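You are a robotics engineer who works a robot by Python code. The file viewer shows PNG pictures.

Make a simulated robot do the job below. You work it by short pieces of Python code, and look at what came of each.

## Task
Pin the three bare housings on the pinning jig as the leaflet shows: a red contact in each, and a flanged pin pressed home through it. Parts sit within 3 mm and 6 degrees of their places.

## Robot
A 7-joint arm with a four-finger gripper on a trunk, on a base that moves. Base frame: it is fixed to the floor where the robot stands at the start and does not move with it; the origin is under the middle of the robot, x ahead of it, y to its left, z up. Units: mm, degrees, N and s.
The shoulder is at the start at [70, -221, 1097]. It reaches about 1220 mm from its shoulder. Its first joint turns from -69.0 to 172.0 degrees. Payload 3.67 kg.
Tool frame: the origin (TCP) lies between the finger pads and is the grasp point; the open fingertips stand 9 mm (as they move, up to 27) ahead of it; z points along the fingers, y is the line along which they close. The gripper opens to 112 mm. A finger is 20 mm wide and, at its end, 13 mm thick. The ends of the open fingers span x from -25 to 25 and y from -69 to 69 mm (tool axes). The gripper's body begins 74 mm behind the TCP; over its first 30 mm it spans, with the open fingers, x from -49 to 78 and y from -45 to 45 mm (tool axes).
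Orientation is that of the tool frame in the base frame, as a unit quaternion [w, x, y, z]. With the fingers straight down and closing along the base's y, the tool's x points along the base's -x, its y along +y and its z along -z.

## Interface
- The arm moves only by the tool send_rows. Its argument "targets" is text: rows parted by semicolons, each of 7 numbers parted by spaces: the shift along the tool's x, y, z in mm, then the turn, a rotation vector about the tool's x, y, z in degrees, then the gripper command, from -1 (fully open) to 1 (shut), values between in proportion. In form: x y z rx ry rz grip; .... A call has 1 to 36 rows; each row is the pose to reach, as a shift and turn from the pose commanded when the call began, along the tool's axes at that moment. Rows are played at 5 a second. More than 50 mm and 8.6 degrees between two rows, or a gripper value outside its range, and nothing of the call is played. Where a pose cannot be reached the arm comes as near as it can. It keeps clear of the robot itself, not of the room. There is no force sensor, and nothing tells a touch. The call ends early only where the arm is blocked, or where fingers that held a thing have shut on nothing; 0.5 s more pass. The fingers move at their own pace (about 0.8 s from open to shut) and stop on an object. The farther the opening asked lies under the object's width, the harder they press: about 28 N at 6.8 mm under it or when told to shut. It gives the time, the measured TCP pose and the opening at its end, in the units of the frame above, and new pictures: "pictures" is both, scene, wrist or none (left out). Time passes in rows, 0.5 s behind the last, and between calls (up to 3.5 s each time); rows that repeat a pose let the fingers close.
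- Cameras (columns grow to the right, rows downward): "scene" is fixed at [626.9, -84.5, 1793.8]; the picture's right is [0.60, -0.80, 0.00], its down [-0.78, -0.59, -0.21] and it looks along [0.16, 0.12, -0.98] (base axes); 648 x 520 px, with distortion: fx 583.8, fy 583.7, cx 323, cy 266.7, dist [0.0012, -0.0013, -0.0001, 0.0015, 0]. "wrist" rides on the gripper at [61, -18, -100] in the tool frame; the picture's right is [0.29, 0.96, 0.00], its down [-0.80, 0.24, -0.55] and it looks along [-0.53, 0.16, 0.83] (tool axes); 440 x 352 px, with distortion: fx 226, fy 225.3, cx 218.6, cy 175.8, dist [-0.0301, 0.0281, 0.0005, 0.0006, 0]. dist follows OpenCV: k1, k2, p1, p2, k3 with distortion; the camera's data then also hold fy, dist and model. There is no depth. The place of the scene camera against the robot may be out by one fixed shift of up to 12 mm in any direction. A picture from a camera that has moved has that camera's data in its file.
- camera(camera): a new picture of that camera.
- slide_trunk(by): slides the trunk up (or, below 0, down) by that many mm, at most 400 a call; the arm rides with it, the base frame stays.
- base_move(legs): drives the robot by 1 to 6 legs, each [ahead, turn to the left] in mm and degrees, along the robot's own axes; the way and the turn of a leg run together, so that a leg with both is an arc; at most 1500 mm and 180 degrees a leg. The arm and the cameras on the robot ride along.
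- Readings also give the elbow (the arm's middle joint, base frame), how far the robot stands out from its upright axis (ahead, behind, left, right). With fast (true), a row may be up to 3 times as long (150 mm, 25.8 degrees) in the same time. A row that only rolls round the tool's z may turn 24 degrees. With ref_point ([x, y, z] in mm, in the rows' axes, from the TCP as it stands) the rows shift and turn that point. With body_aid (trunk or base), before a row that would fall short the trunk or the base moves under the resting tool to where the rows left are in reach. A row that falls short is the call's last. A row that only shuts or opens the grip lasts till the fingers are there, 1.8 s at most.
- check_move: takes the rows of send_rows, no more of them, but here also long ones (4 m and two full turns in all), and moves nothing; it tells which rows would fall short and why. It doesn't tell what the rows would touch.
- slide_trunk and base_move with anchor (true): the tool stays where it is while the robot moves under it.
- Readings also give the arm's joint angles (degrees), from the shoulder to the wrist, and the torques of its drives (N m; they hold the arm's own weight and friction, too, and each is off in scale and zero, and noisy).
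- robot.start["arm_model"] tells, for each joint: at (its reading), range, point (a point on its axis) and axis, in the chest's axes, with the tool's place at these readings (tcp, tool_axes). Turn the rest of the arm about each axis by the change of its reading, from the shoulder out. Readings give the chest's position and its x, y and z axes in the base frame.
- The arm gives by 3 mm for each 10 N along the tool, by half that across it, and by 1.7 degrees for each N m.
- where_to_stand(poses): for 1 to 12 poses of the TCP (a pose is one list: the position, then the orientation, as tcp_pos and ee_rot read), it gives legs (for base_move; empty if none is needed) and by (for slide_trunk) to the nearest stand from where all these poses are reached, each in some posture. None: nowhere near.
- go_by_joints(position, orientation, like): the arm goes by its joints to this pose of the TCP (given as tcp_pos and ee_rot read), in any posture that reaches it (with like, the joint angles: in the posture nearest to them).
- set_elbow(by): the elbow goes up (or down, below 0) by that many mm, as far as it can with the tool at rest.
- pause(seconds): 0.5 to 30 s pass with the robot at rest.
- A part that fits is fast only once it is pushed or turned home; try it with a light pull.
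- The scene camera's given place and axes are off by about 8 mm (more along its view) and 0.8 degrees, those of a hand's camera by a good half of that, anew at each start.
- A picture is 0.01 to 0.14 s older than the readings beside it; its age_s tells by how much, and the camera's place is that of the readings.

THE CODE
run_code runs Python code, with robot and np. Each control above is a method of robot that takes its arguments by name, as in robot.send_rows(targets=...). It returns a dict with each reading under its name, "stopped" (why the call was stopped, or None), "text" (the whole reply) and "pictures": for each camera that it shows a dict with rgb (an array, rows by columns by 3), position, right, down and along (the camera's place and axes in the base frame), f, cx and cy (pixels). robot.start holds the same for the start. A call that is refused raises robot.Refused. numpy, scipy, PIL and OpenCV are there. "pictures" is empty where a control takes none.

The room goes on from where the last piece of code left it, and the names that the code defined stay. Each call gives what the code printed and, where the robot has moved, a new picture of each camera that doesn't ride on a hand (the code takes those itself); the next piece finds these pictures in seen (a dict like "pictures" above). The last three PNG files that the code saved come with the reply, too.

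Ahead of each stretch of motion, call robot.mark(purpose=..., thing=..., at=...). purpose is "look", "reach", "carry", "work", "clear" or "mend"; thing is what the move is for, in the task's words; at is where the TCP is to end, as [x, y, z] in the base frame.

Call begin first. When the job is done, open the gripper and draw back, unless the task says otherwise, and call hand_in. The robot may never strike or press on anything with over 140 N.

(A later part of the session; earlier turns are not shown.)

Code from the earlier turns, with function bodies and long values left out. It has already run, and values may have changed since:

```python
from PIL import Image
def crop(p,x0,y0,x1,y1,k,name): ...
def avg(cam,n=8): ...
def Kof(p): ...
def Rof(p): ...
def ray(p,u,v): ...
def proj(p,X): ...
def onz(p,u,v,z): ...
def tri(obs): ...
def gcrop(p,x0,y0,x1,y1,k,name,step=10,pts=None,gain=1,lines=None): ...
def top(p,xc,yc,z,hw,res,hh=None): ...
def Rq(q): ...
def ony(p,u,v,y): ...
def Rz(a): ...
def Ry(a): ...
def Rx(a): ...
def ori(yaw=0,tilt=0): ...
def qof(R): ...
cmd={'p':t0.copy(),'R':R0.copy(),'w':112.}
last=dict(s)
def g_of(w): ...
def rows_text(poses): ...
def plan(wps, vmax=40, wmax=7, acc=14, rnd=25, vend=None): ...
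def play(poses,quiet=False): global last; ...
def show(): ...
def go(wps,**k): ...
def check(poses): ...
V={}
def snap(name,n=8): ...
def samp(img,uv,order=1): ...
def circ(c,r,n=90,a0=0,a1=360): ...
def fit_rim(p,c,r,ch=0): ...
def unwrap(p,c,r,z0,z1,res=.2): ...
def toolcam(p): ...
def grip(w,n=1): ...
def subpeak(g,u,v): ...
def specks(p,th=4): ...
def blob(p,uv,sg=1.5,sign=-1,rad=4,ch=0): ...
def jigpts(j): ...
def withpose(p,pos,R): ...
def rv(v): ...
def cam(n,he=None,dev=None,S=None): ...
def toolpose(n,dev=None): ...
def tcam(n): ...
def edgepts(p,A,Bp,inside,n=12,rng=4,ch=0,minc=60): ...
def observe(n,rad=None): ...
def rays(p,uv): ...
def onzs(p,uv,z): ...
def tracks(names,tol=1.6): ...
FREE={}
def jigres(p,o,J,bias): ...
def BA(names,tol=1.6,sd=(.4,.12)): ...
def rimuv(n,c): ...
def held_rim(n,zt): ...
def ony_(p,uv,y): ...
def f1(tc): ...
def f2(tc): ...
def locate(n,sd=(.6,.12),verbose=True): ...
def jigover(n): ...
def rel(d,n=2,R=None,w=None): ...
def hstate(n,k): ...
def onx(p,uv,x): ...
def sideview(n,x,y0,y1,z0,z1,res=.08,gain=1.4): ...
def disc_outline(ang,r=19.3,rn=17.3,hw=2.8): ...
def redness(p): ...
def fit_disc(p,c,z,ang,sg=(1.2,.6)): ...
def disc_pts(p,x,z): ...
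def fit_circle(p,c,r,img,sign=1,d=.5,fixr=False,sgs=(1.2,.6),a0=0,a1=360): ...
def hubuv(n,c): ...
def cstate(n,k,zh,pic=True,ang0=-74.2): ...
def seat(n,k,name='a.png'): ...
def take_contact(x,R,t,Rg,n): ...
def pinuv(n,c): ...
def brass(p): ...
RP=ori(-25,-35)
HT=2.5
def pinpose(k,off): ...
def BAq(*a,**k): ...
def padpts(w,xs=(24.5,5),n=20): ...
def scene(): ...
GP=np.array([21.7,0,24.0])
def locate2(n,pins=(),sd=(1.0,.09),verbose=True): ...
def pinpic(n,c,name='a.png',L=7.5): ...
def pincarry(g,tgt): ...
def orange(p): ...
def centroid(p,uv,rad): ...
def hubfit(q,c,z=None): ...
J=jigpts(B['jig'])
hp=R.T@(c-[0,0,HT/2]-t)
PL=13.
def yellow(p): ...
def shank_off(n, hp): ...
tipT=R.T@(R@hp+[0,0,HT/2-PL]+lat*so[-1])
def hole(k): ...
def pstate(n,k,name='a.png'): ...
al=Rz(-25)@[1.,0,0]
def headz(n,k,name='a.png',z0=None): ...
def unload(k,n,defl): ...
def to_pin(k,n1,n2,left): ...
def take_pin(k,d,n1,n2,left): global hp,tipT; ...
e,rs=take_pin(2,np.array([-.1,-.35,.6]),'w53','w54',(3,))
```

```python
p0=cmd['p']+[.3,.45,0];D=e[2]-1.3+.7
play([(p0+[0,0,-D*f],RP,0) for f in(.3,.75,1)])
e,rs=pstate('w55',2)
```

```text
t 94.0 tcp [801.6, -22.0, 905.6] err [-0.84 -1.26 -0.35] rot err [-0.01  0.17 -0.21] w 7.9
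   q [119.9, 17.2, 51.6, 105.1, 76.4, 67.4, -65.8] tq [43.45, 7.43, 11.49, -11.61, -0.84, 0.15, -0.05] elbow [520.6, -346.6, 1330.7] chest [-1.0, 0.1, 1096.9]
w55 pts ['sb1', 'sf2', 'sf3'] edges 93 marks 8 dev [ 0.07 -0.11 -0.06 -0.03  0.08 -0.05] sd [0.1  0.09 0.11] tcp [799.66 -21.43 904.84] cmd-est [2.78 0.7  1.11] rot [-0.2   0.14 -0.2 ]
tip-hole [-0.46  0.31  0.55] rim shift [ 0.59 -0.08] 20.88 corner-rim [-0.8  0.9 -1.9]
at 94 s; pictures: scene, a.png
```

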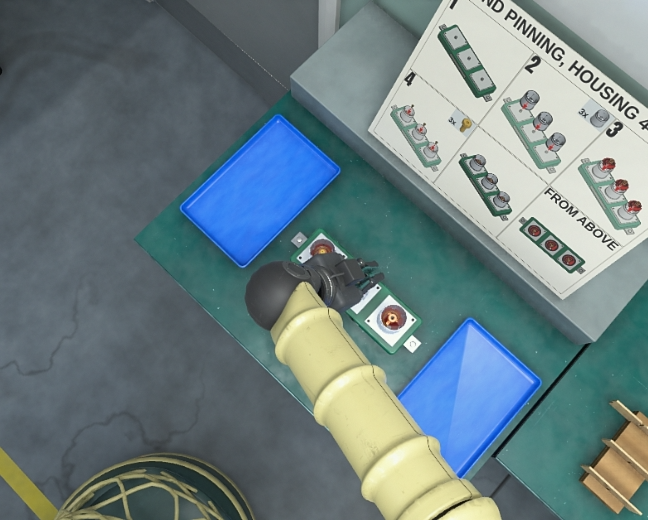

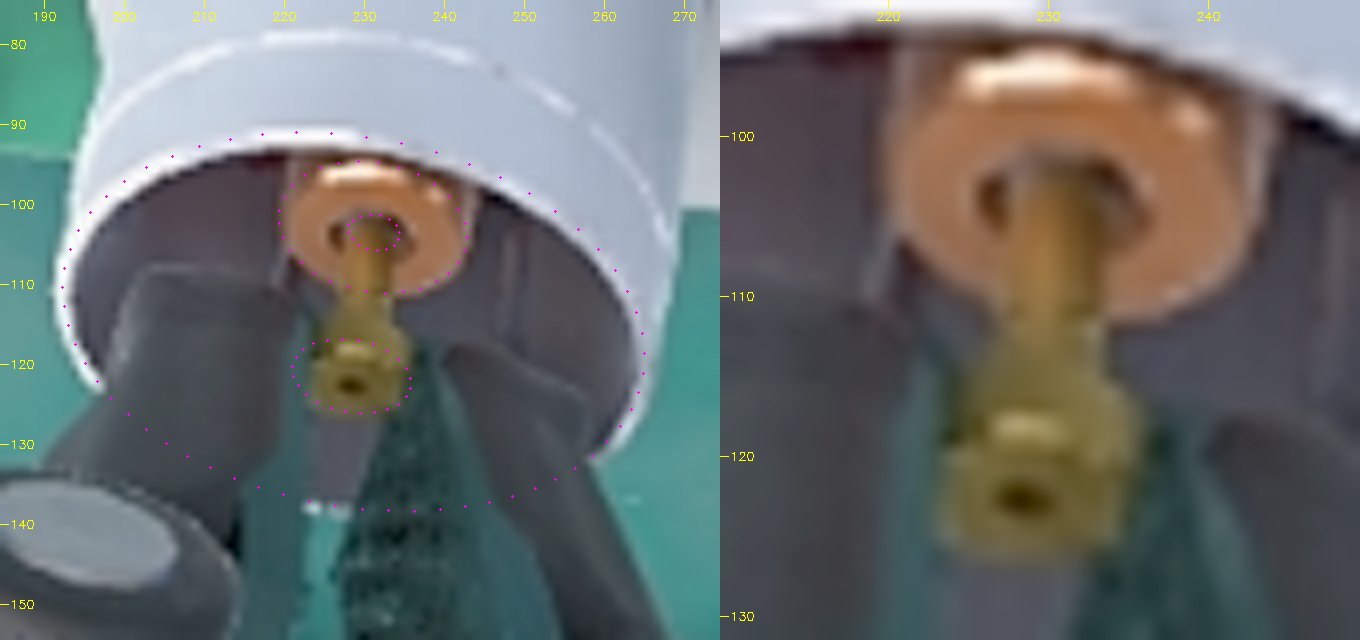

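```python
def start_pin(k,corr,h,n):
    p0=cmd['p']+[corr[0],corr[1],0]
    robot.mark(purpose='work',thing=['','first','second','third'][k]+' flanged pin',at=list(p0-[0,0,h+4.3]))
    play([(p0+[0,0,-d]+al*.3*f,RP,0) for d,f in((h*.5,0),(h+1,0),(h+2.5,.3),(h+4.5,1.5),(h+6.5,2.8),(h+8.2,3.5))])
    e,rs=pstate(n,k);print(blob(V[n],(228.7,123),.8,rad=3));return e,rs
e,rs=start_pin(2,(.35,-.3),e[2],'w56')
```

```text
t 95.4 tcp [802.3, -22.7, 900.2] err [-1.44 -1.22  3.  ] rot err [ 0.04  0.05 -0.42] w 7.9
   q [119.6, 17.2, 51.3, 105.0, 75.9, 67.1, -65.5] tq [38.28, 6.41, 6.31, -11.81, -0.62, -0.06, -0.07] elbow [520.3, -349.5, 1327.6] chest [-1.7, -1.7, 1096.4]
w56 pts ['sb1', 'sf2', 'sf3'] edges 92 marks 7 dev [ 0.37 -1.08 -0.11 -0.08  0.05 -0.06] sd [0.1  0.09 0.11] tcp [800.09 -22.11 899.98] cmd-est [ 3.65  0.62 -2.78] rot [-0.08  0.13 -0.13]
tip-hole [-0.02 -0.27 -4.32] rim shift [ 0.65 -0.43] 20.87 corner-rim [-0.4  0.3 -6.7]
[228.36 122.81]
at 95 s; pictures: scene, a.png
```

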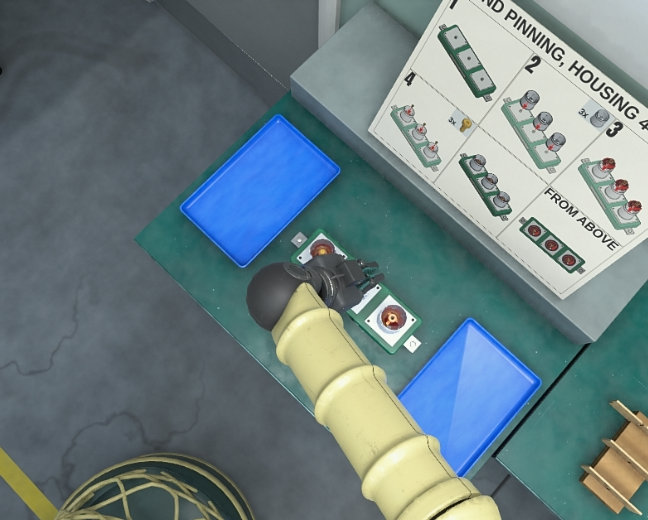

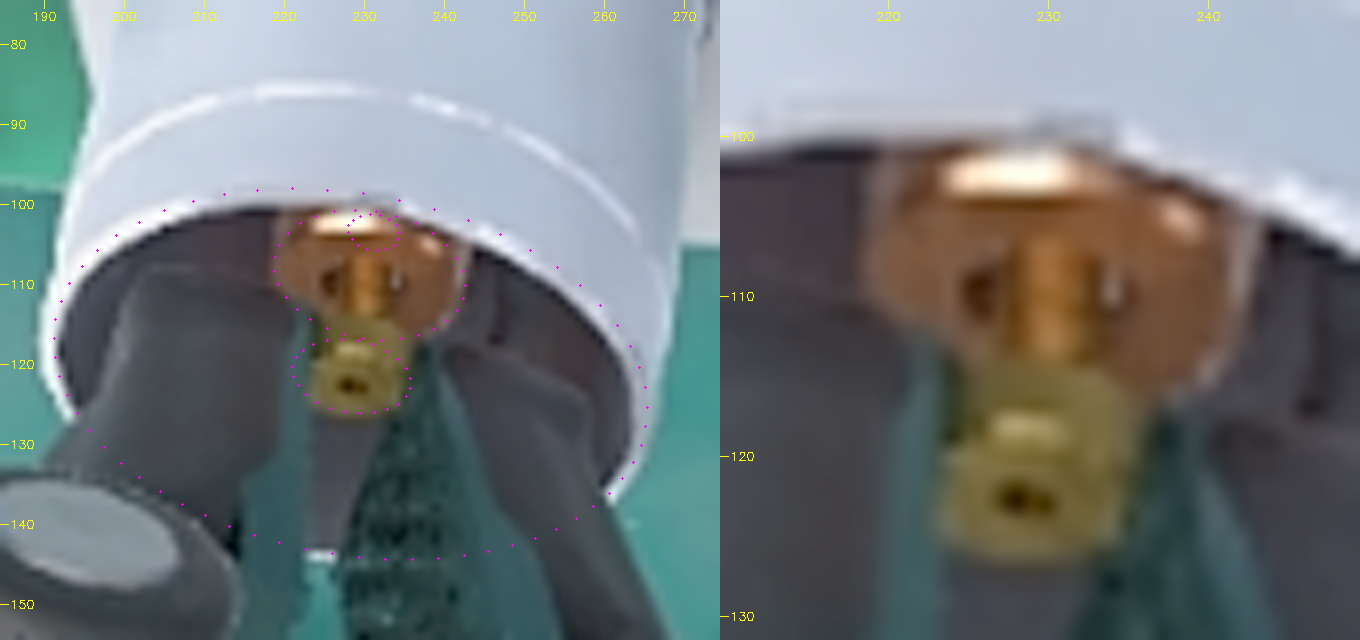

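```python
def press_pin(k,side,n1,n2):
    p0=cmd['p']+[0,0,3.2]-al*1.0;p1=p0+side*RP[:,1]
    play([(p0,RP,0),(p0,RP,0),(p1,RP,12.2),(p1,RP,12.2),(p1,RP,12.2),(p1+[0,0,3],RP,12.2),(p1+[0,0,7],RP,12.2)])
    snap(n1,12);R,t=locate2(n1);c,hz,cc=headz(n1,k,'b.png',z0=9)
    if not(6.8<hz<9.8 and cc[2]>hz+1.2 and np.hypot(*cc[:2])<2.5): print('check first');return
    p0=cmd['p']+[(-.3-cc[0])*.8,(.3-cc[1])*.8,0];h=cc[2]-8.7
    rows=[(cmd['p'],RP,0),(p0+[0,0,-h*.5],RP,0)]
    for d,f in((1,.3),(3.5,2.5),(6,3.5),(8.5,4.2),(11.5,5.6),(15,8.8),(18.5,12.2)): rows.append((p0+[0,0,-h-d]+al*.3*f,RP,0))
    play(rows)
    snap(n2,12);R,t=locate2(n2);return headz(n2,k,z0=4)
press_pin(2,-.3,'w57','w58')
```

```text
t 97.4 tcp [800.5, -21.8, 908.1] err [-2.21 -0.47  0.7 ] rot err [-0.06 -0.07 -0.22] w 12.3
   q [120.2, 17.2, 51.5, 105.1, 76.6, 67.4, -65.9] tq [41.81, 5.46, 10.17, -10.81, -1.18, 0.15, -0.2] elbow [517.3, -346.6, 1332.3] chest [1.2, 0.0, 1097.1]
w57 pts ['sb1', 'sf2', 'sf3'] edges 93 marks 6 dev [-0.73  0.36 -0.96 -0.03  0.04  0.01] sd [0.11 0.09 0.12] tcp [799.75 -21.52 907.5 ] cmd-est [ 2.96  0.18 -0.1 ] rot [-0.22  0.07 -0.23]
rim [796.52 -20.76  20.82] head over hub [-97.47   8.8    0.5 ] corner-hub [-1.17  1.16 11.71]
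t 99.7 tcp [803.9, -22.2, 897.8] err [-2.82  1.37 11.91] rot err [ 0.02  0.31 -0.2 ] w 0.0
   q [119.0, 17.3, 51.7, 104.7, 75.9, 67.3, -66.0] tq [25.09, 3.3, 3.16, -9.34, -0.15, -1.82, 0.06] elbow [522.3, -349.6, 1321.0] chest [-2.6, 0.5, 1096.6]
w58 pts ['sb1', 'sf2', 'sf3'] edges 92 marks 7 dev [ 0.16  0.23  0.02  0.01 -0.01 -0.02] sd [0.09 0.08 0.1 ] tcp [800.49 -22.74 897.91] cmd-est [  6.23  -0.82 -12.03] rot [-0.15  0.39 -0.15]
rim [796.66 -20.73  20.9 ] head over hub [-36.85   2.     0.4 ] corner-hub [-0.77 -0.07  2.16]
at 100 s; pictures: scene, b.png, a.png
```

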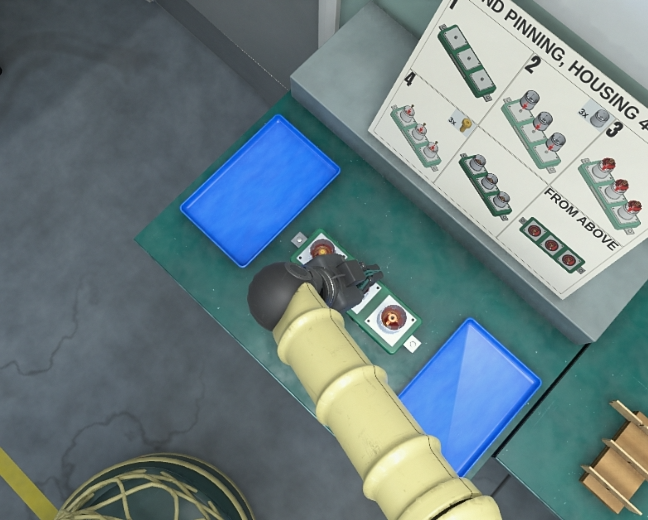

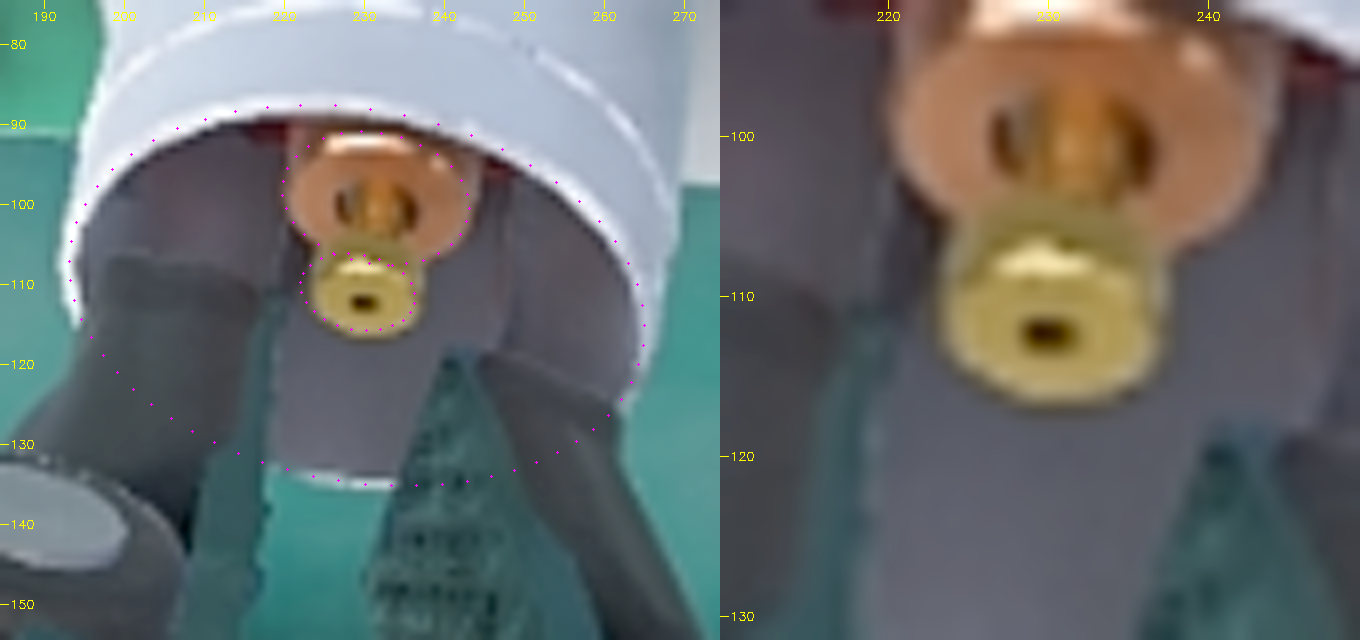

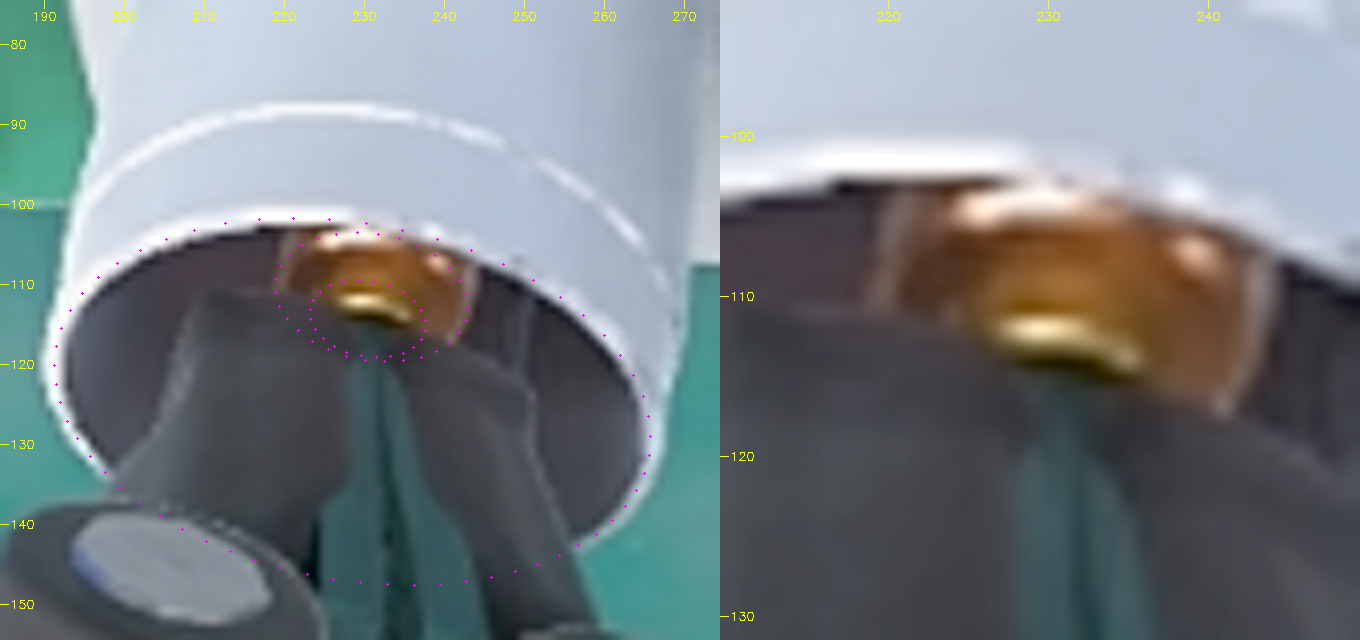

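```python
robot.mark(purpose='clear',thing='second flanged pin',at=list(cmd['p']+[-4,2,28]))
c,hz,cc=unload(2,'w59',12.2)
Image.open('a.png').save('b.png')
if abs(hz-2.7)<.6: d=to_pin(3,'w60','w61',(3,))
```

```text
t 101.0 tcp [802.3, -23.9, 913.5] err [-1.1  -1.88 -0.59] rot err [-0.06 -0.04 -0.2 ] w 16.2
   q [120.4, 17.6, 52.0, 105.1, 76.8, 67.7, -66.5] tq [42.98, 3.16, 12.25, -12.63, -1.11, 0.14, -0.21] elbow [516.9, -351.2, 1334.4] chest [0.8, -0.2, 1098.4]
w59 pts ['sb1', 'sf2', 'sf3'] edges 61 marks 9 dev [-0.96 -0.12 -0.88 -0.07  0.01  0.03] sd [0.14 0.1  0.11] tcp [800.53 -23.14 913.38] cmd-est [2.88 1.12 0.71] rot [-0.15 -0.04 -0.12]
rim [796.4  -20.44  20.77] head over hub [-110.     3.4    0.1] corner-hub [-0.2  -0.75 17.59]
t 103.2 tcp [667.1, -48.1, 864.7] err [-2.36  0.53 -0.03] rot err [-0.02 -0.05 -0.31] w 19.0
   q [121.5, 20.3, 49.7, 123.9, 69.3, 71.1, -49.8] tq [36.59, 4.25, 10.38, -8.24, -1.13, 0.29, -0.07] elbow [503.8, -375.1, 1333.4] chest [-0.0, -1.6, 1096.8]
w60 pts ['sf1'] edges 41 marks 9 dev [-0.58  0.95  0.14 -0.05 -0.01 -0.03] sd [0.13 0.11 0.13] tcp [666.42 -47.85 864.84] cmd-est [ 3.05 -0.77 -0.12] rot [-0.22  0.06 -0.17]
need [ 0.58 -0.36 -9.11]
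t 104.2 tcp [667.9, -49.7, 856.7] err [-2.14 -0.71  1.09] rot err [-0.02 -0.05 -0.31] w 14.8
   q [120.9, 20.0, 49.3, 123.7, 68.5, 70.9, -49.2] tq [37.98, 4.4, 9.63, -7.36, -1.08, 0.51, -0.06] elbow [509.5, -374.1, 1328.1] chest [-0.0, -1.6, 1096.8]
w61 pts ['sf1'] edges 34 marks 10 dev [-0.81 -0.48 -0.97 -0.11 -0.01 -0.03] sd [0.1  0.1  0.09] tcp [666.86 -48.26 856.73] cmd-est [ 3.17 -0.73 -1.12] rot [-0.2  -0.02 -0.15]
pin in tool [22.22  0.07 24.85] need [ 0.08  0.03 -1.  ]
at 104 s; pictures: scene, b.png, a.png
```

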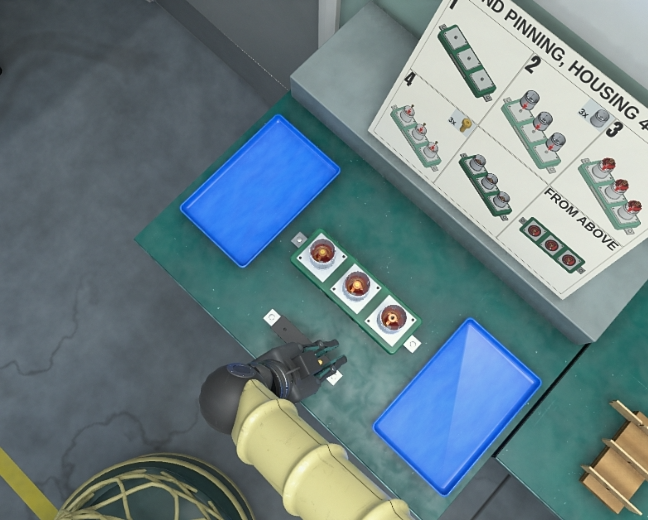

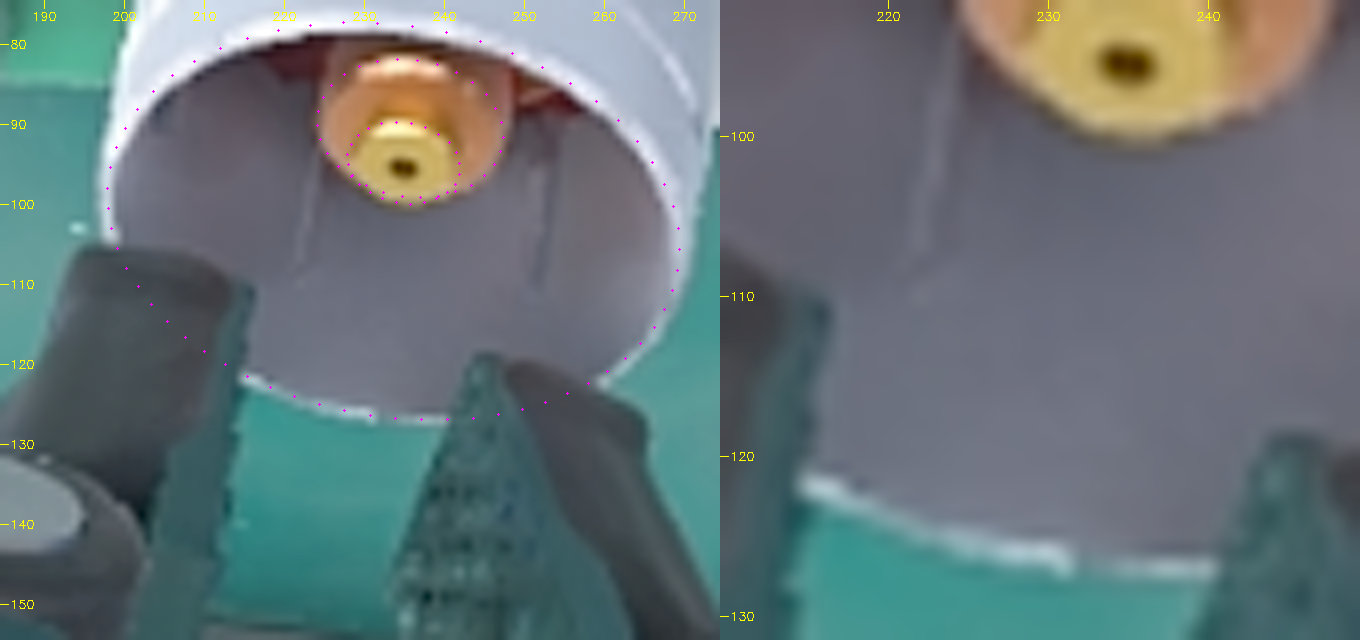

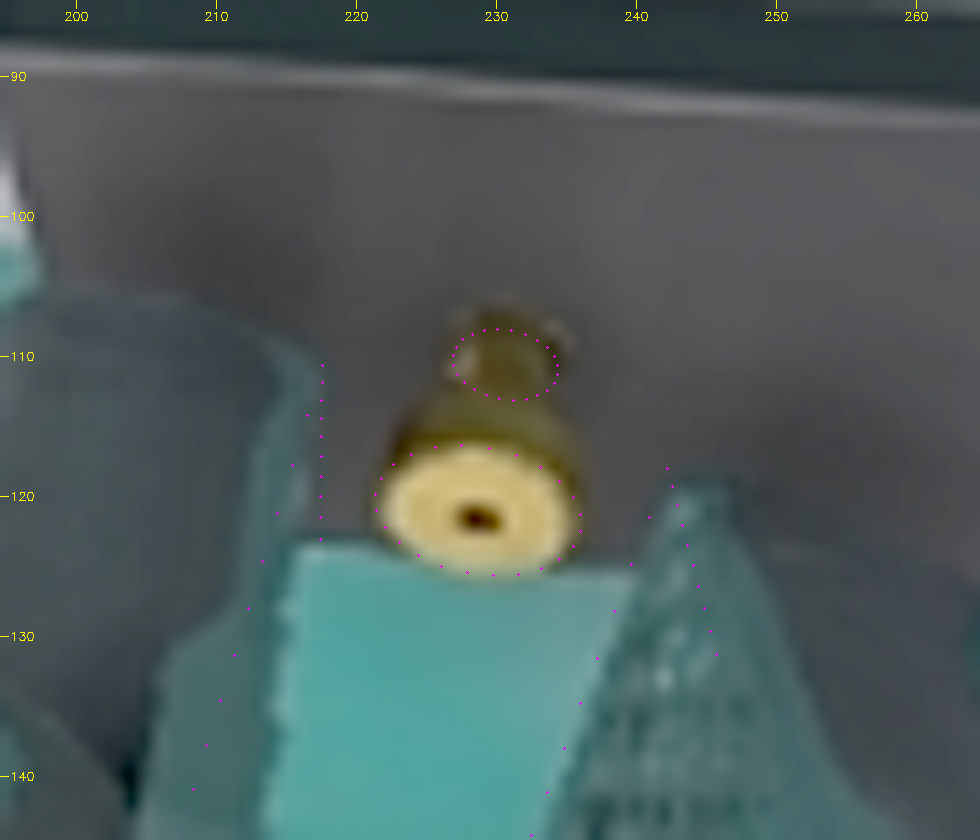

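```python
e,rs=take_pin(3,np.array([-.4,-.1,-.7]),'w62','w63',())
```

```text
t 104.8 tcp [670.1, -48.3, 855.9] err [0.46 0.79 0.99] rot err [-0.02 -0.05 -0.31] w 7.8
   q [120.8, 20.0, 49.2, 123.7, 68.4, 70.9, -49.1] tq [37.56, 3.71, 9.15, -7.9, -0.93, 0.44, -0.24] elbow [509.5, -374.1, 1328.1] chest [-0.0, -1.6, 1096.8]
w62 pts ['sf1', 'sb1', 'sf2'] edges 39 marks 8 dev [-1.2   0.92 -0.79  0.02  0.01  0.04] sd [0.11 0.17 0.12] tcp [666.88 -48.35 855.43] cmd-est [ 2.75 -0.74 -0.52] rot [-0.17  0.07 -0.14]
pin in tool [21.48  0.15 23.79]
t 107.5 tcp [791.6, -99.6, 914.9] err [-2.01 -1.28  1.32] rot err [-0.03  0.07 -0.21] w 7.8
   q [123.0, 24.8, 48.4, 110.3, 74.0, 65.7, -68.1] tq [40.73, 2.41, 11.72, -10.75, -0.97, -0.04, -0.21] elbow [489.4, -413.6, 1341.4] chest [0.4, -1.0, 1097.6]
w63 pts ['sb1', 'sb2', 'sf3'] edges 38 marks 17 dev [-2.13  0.17 -0.24 -0.07 -0.04  0.02] sd [0.18 0.1  0.15] tcp [790.59 -98.84 914.11] cmd-est [ 3.02  0.52 -0.53] rot [-0.2  -0.02 -0.14]
shank [0.12 0.11 0.07 0.05] 14.299999999999981 [228.53 123.85] [228.71 123.94]
w63 pts ['sb1', 'sb2', 'sf3'] edges 38 marks 17 dev [-2.13  0.17 -0.24 -0.07 -0.04  0.03] sd [0.18 0.1  0.15] tcp [790.58 -98.84 914.11] cmd-est [ 3.02  0.52 -0.53] rot [-0.2  -0.02 -0.14]
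tip-hole [-0.78  0.46 10.52] rim shift [-0.16 -0.05] 20.81 corner-rim [-1.6  1.   7.2]
hub [787.6  -97.37 859.72] [787.79 -97.36 859.72]
at 108 s; pictures: scene, a.png
```

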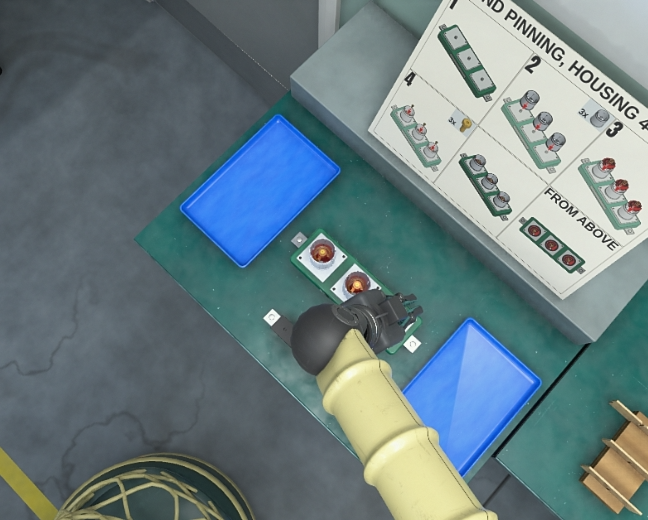

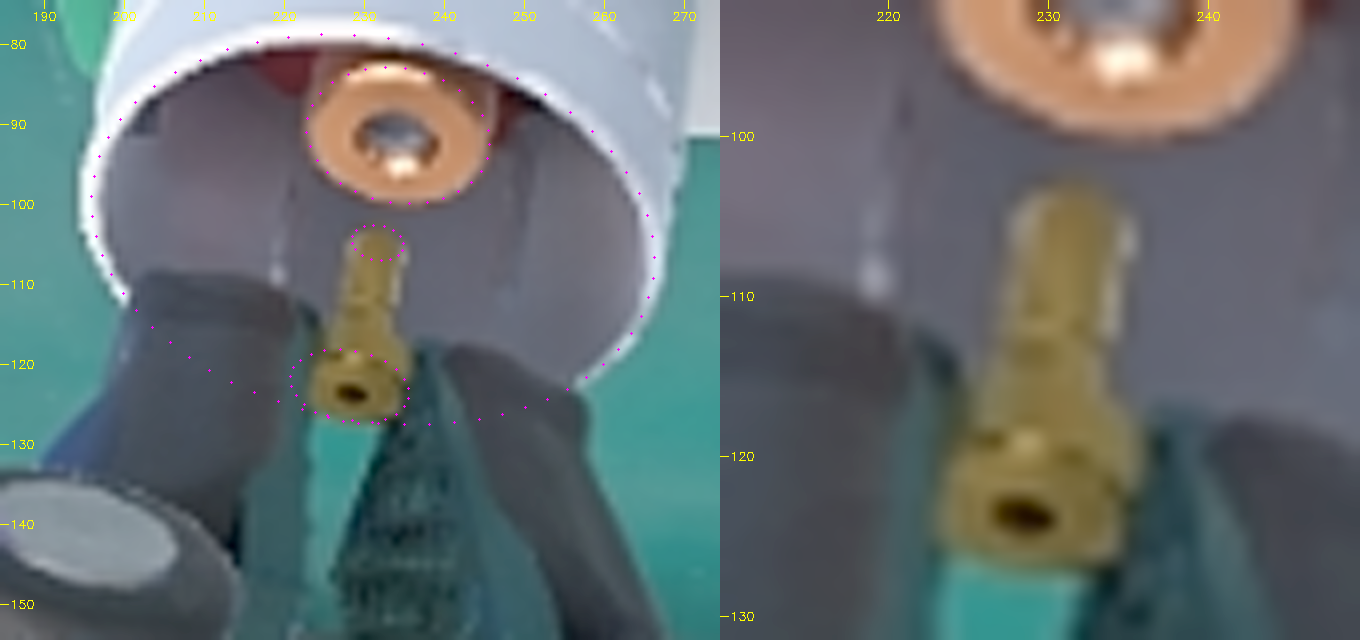

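```python
p0=cmd['p']+[-.05,-.6,0];D=e[2]-1.2
play([(p0+[0,0,-D*f],RP,0) for f in(.3,.75,1)])
e,rs=pstate('w64',3)
m=e[:2]+hole(3)[:2]-FREE['r3'][0][:2]-rs-[-.4,.15];print('miss',m)
```

```text
t 108.4 tcp [791.7, -100.2, 904.0] err [-1.86 -1.28 -0.26] rot err [-0.01  0.17 -0.21] w 7.8
   q [122.3, 24.7, 48.0, 110.3, 73.2, 65.3, -67.4] tq [41.29, 2.87, 8.99, -9.97, -0.93, 0.16, -0.13] elbow [493.3, -411.7, 1335.0] chest [0.4, -1.0, 1097.6]
w64 pts ['sb2', 'sf3'] edges 58 marks 12 dev [-1.24  0.    0.26 -0.    0.07 -0.06] sd [0.13 0.1  0.15] tcp [ 790.62 -100.25  903.91] cmd-est [2.93 1.33 0.35] rot [-0.17  0.11 -0.13]
tip-hole [-0.84 -0.93  0.33] rim shift [-0.13 -0.92] 20.94 corner-rim [-1.6 -0.4 -3. ]
miss [-0.34  0.12]
at 108 s; pictures: scene, a.png
```

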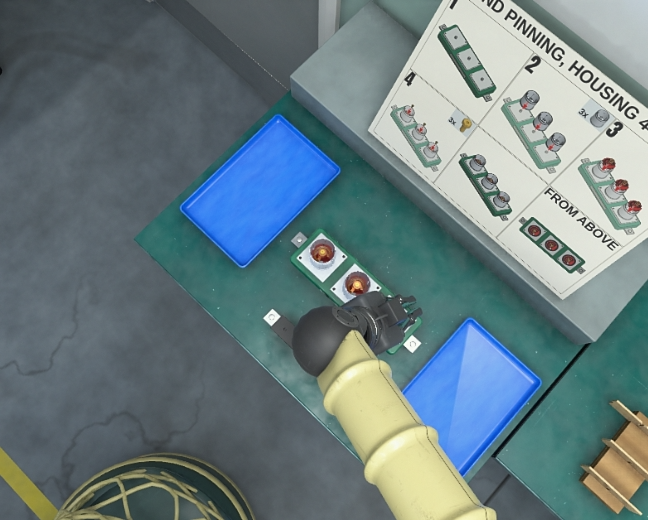

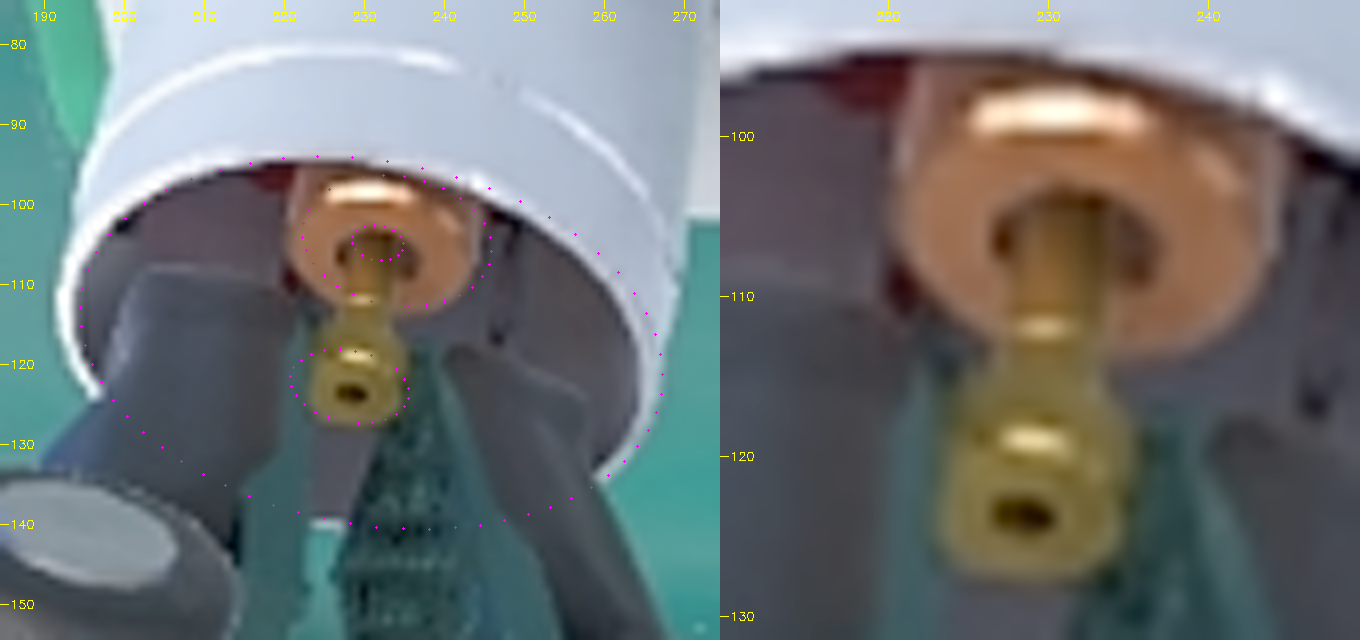

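```python
e,rs=start_pin(3,(.4,.05),e[2]-.3,'w65')
```

```text
t 109.8 tcp [792.7, -99.3, 899.1] err [-2.21  0.01  3.07] rot err [ 0.11  0.04 -0.28] w 7.8
   q [121.5, 24.8, 48.3, 110.2, 72.4, 65.6, -67.1] tq [36.66, 0.93, 8.13, -8.65, -0.34, -0.45, -0.05] elbow [494.4, -413.2, 1331.4] chest [-0.1, -1.1, 1097.9]
w65 pts ['sb2', 'sf3'] edges 57 marks 13 dev [-0.22  0.76 -0.8  -0.01  0.13  0.01] sd [0.12 0.09 0.14] tcp [791.11 -99.55 899.02] cmd-est [ 3.8   0.24 -2.99] rot [-0.16  0.01 -0.15]
tip-hole [-0.28 -0.23 -4.57] rim shift [ 0.29 -0.08] 20.84 corner-rim [-1.1  0.3 -7.9]
[228.76 123.85]
at 110 s; pictures: scene, a.png
```

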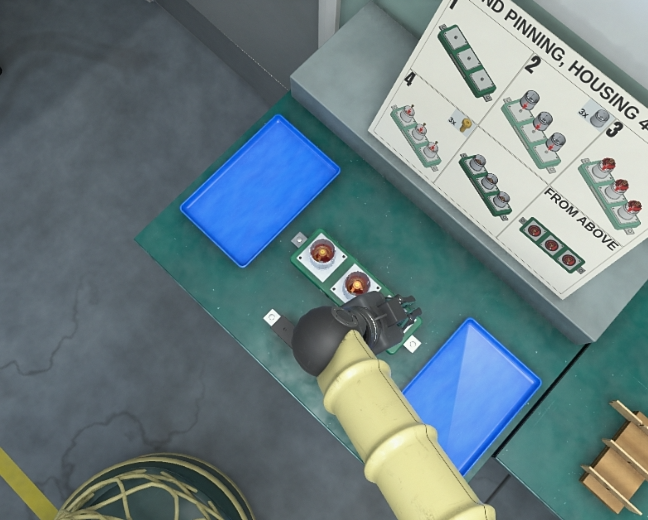

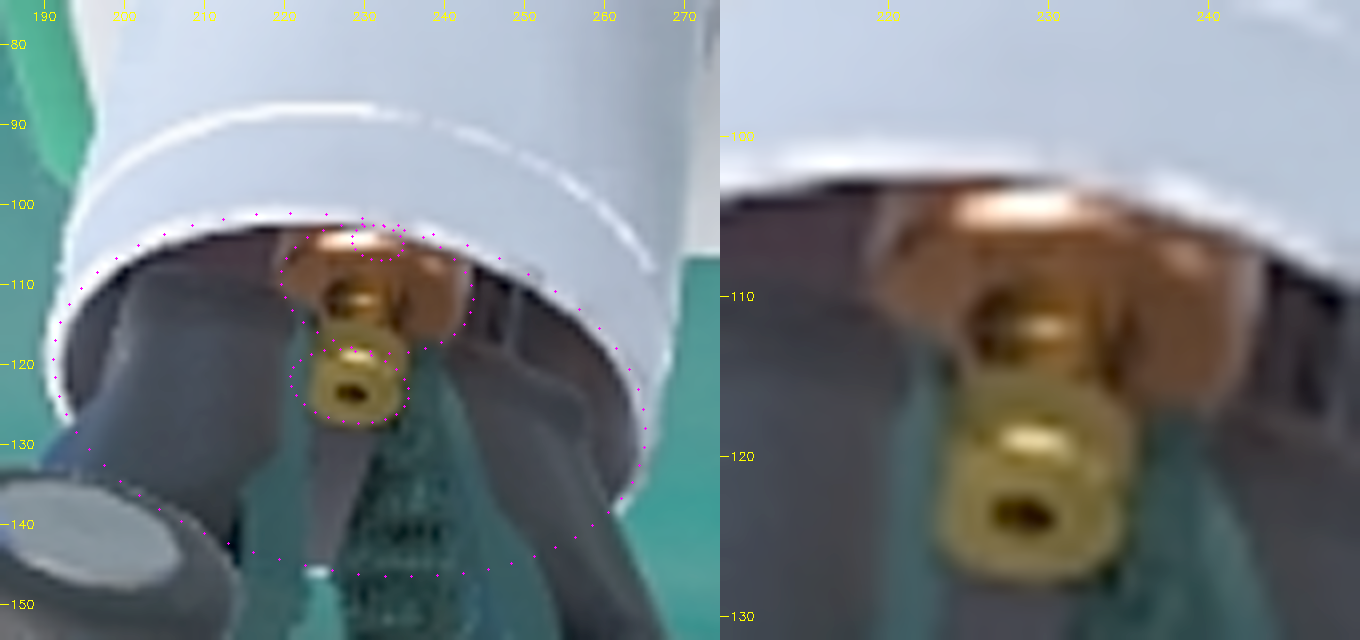

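```python
press_pin(3,0.,'w66','w67')
```

```text
t 111.8 tcp [792.6, -98.5, 905.2] err [-1.4   0.39 -1.03] rot err [-0.03  0.07 -0.21] w 11.6
   q [122.0, 24.8, 48.5, 110.1, 73.2, 65.7, -67.7] tq [40.74, 0.67, 11.26, -10.4, -1.12, -0.04, -0.3] elbow [493.9, -414.3, 1332.8] chest [0.2, -1.0, 1097.8]
w66 pts ['sb2', 'sf3'] edges 58 marks 15 dev [-0.43  0.95 -0.63  0.08  0.07 -0.04] sd [0.11 0.1  0.14] tcp [791.81 -99.16 905.79] cmd-est [2.19 0.27 0.44] rot [-0.14  0.08 -0.16]
rim [787.98 -98.01  20.74] head over hub [-112.88    8.4    -0.1 ] corner-hub [-0.58  0.81  9.92]
t 114.1 tcp [794.8, -99.8, 898.3] err [-2.74  1.04 11.8 ] rot err [ 0.21 -0.21  0.02] w 0.0
   q [121.3, 24.7, 48.1, 109.8, 72.3, 65.1, -67.2] tq [24.29, 0.26, 2.45, -3.95, 1.21, -1.23, 0.02] elbow [497.4, -410.0, 1328.7] chest [-2.3, -1.7, 1098.0]
w67 pts ['sb2', 'sf3'] edges 57 marks 15 dev [-0.72  0.23 -0.72  0.03  0.06 -0.01] sd [0.11 0.09 0.14] tcp [792.77 -99.86 897.83] cmd-est [  4.77  -0.99 -11.33] rot [ 0.04 -0.06 -0.06]
rim [788.02 -98.02  20.79] head over hub [-38.04   2.    -0.3 ] corner-hub [0.43 0.23 1.96]
at 114 s; pictures: scene, b.png, a.png
```

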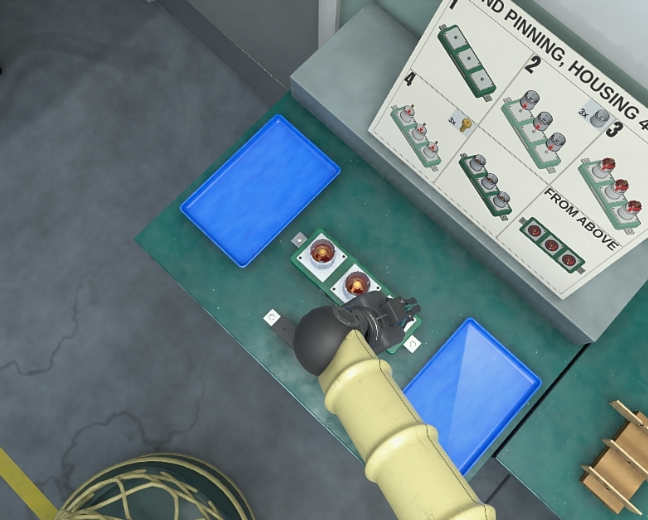

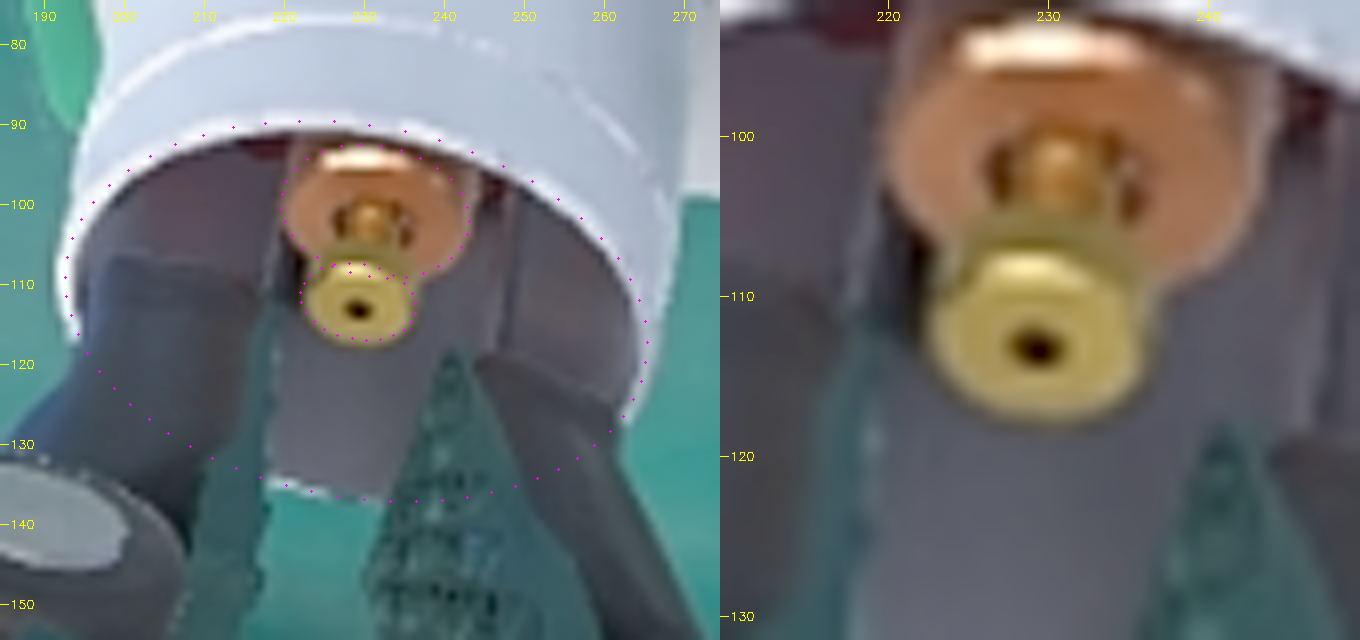

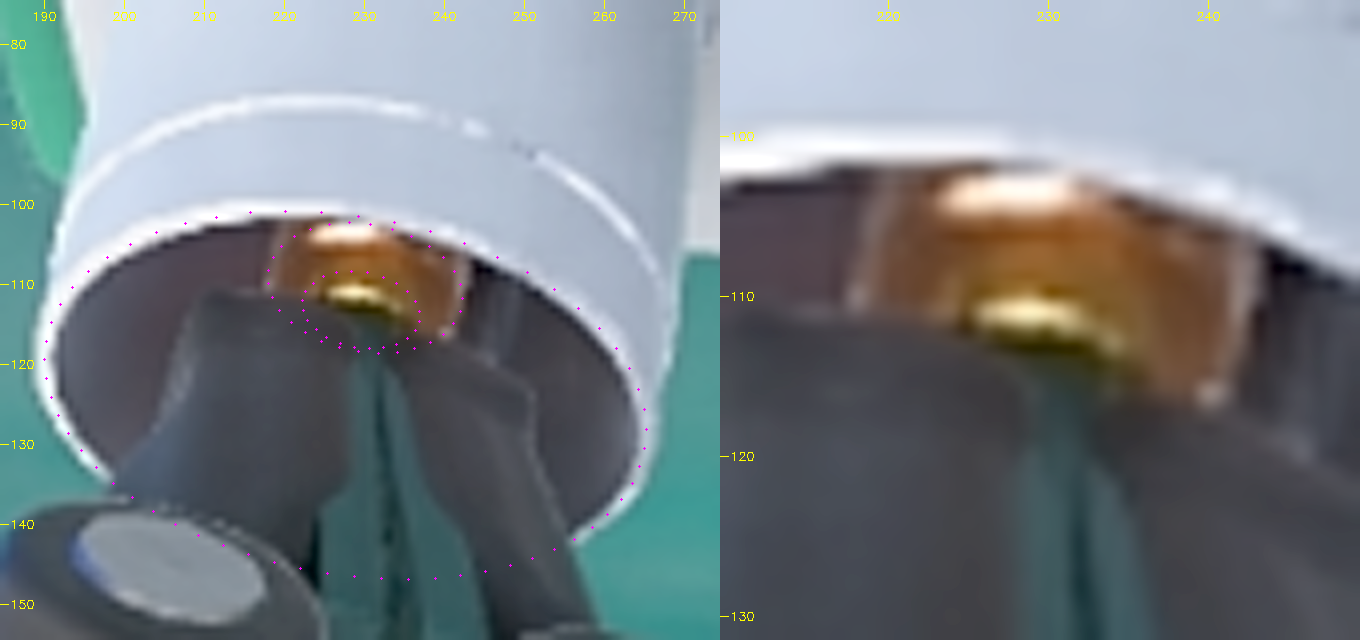

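```python
robot.mark(purpose='clear',thing='third flanged pin',at=[620,-70,1010])
c,hz,cc=unload(3,'w68',11.6)
go([(cmd['p']+[-3,3,20],ori(-25,-31),24),([765,-75,975],ori(-25,-12),34)],rnd=15)
snap('w69',24);R,t=locate2('w69');q=cam('w69')
gcrop(q,0,0,440,352,3,'b.png',20)
```

```text
t 115.4 tcp [793.7, -100.8, 915.1] err [-0.68 -1.43  1.  ] rot err [ 0.17  0.13 -0.04] w 15.9
   q [122.9, 25.0, 48.4, 110.2, 74.0, 65.5, -68.2] tq [41.53, 0.9, 10.84, -11.24, -0.99, 0.13, -0.07] elbow [488.9, -418.5, 1340.7] chest [0.6, -0.0, 1096.7]
w68 pts ['sb1', 'sb2', 'sf3'] edges 39 marks 17 dev [-0.85 -0.45 -0.68 -0.   -0.01 -0.09] sd [0.17 0.1  0.15] tcp [ 791.17 -100.49  913.97] cmd-est [3.21 1.12 0.13] rot [-0.08  0.   -0.08]
rim [787.59 -97.98  20.71] head over hub [-106.4    3.6   -0. ] corner-hub [-0.78 -0.52 18.1 ]
t 117.3 tcp [763.1, -77.8, 973.5] err [-1.9 -2.8 -1.5] rot err [-0.12  0.15 -0.1 ] w 34.0
   q [122.7, 28.7, 57.7, 103.2, 103.1, 70.6, -88.9] tq [41.12, 0.93, 12.99, -10.94, -0.42, -0.3, -0.18] elbow [477.7, -443.8, 1333.2] chest [0.8, -0.0, 1096.5]
w69 pts ['sf1', 'sb1', 'sf2', 'sb2', 'sf3'] edges 96 marks 17 dev [ 0.05 -0.81 -0.57 -0.07  0.   -0.07] sd [0.2 0.2 0.2] tcp [762.04 -75.6  974.2 ] cmd-est [2.96 0.6  0.8 ] rot [-0.24  0.14  0.01]
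at 117 s; pictures: scene, a.png, b.png
```

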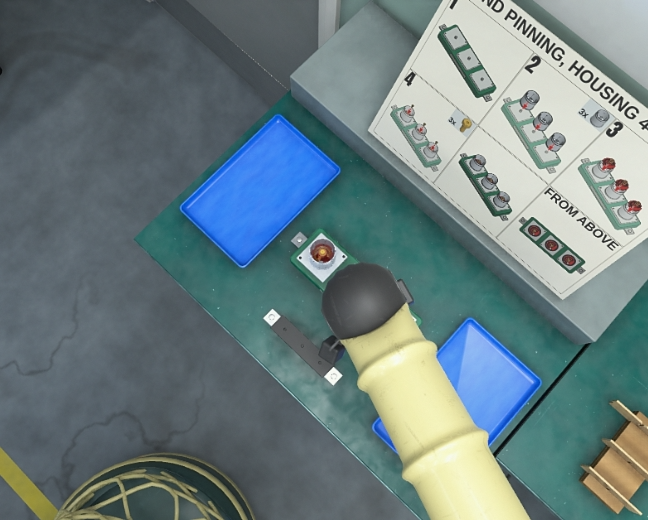

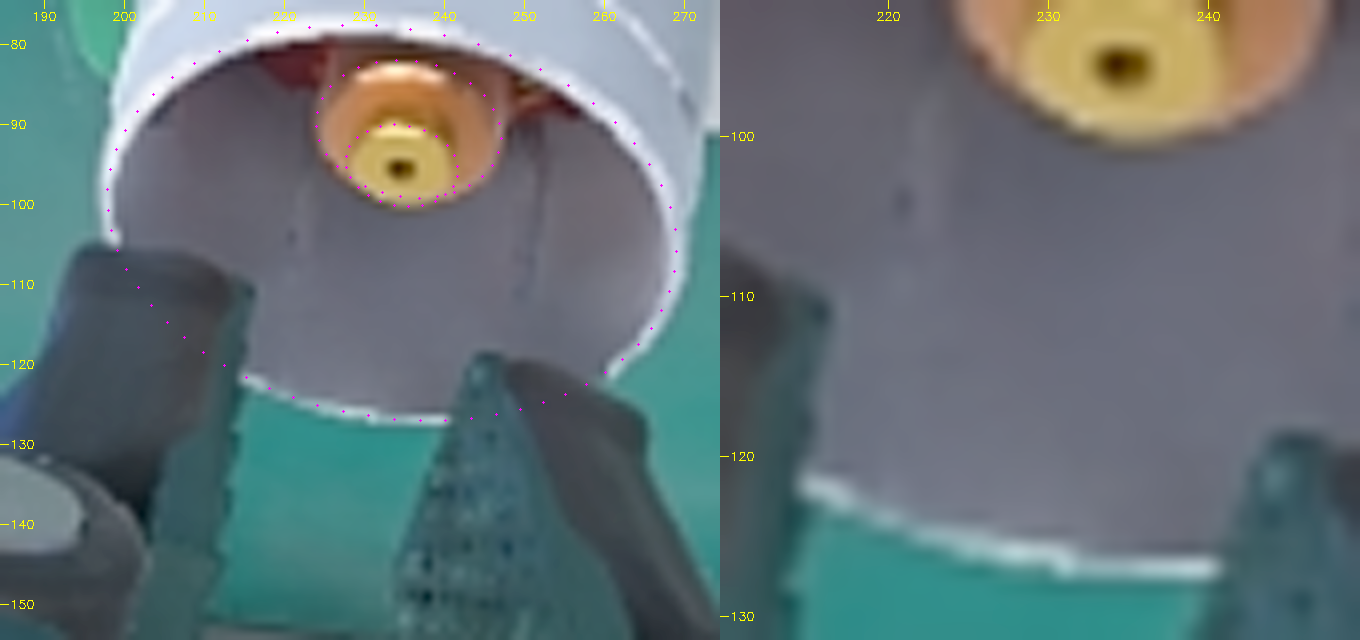

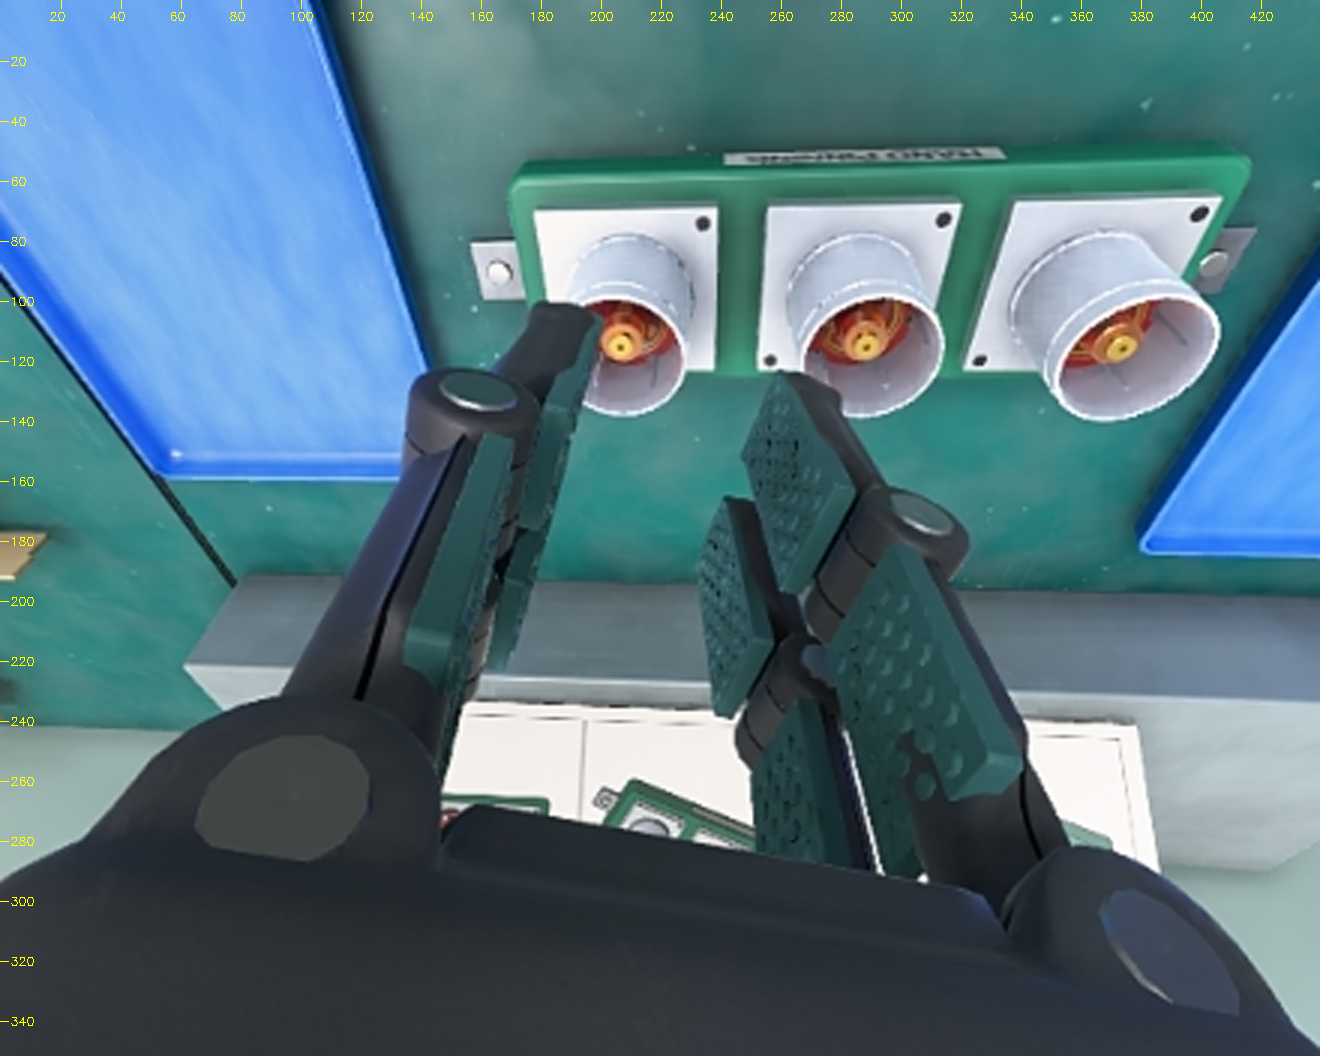

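```python
ims=[]
for k in(1,2,3):
    rr=fit_rim(q,FREE['r%d'%k][0],20.7);print(k,'off peg',rr[:2]-J['c%d'%k][:2]);headz('w69',k,None,z0=3.5);ims.append(unwrap(q,rr,19.3,835,872))
Image.fromarray(np.vstack(ims)).save('a.png')
go([([630,-70,1005],ori(-20,0),112)])
S1=scene();Image.fromarray(top(S1,797,-21,850,125,.2,45)).save('b.png')
```

```text
1 off peg [ 0.56 -0.05]
rim [805.54  56.84  20.83] head over hub [-78.44   3.8    0.1 ] corner-hub [ -60.28 -124.78   83.41]
2 off peg [-0.32  0.3 ]
rim [796.44 -20.36  20.79] head over hub [-65.99   2.9    0.5 ] corner-hub [-51.18 -47.58  83.15]
3 off peg [-0.84  0.45]
rim [787.69 -97.77  20.65] head over hub [-76.86   3.5   -0.6 ] corner-hub [-42.44  29.83  83.07]
t 119.2 tcp [629.8, -69.1, 1005.1] err [-0.2  0.9  0.1] rot err [ 0.34 -0.06 -0.39] w 112.0
   q [126.1, 35.5, 62.4, 115.9, 114.6, 73.8, -89.8] tq [36.56, -2.92, 12.75, -10.83, 0.01, -0.24, -0.05] elbow [438.0, -497.9, 1344.8] chest [0.5, -0.2, 1096.5]
at 119 s; pictures: scene, a.png, b.png
```

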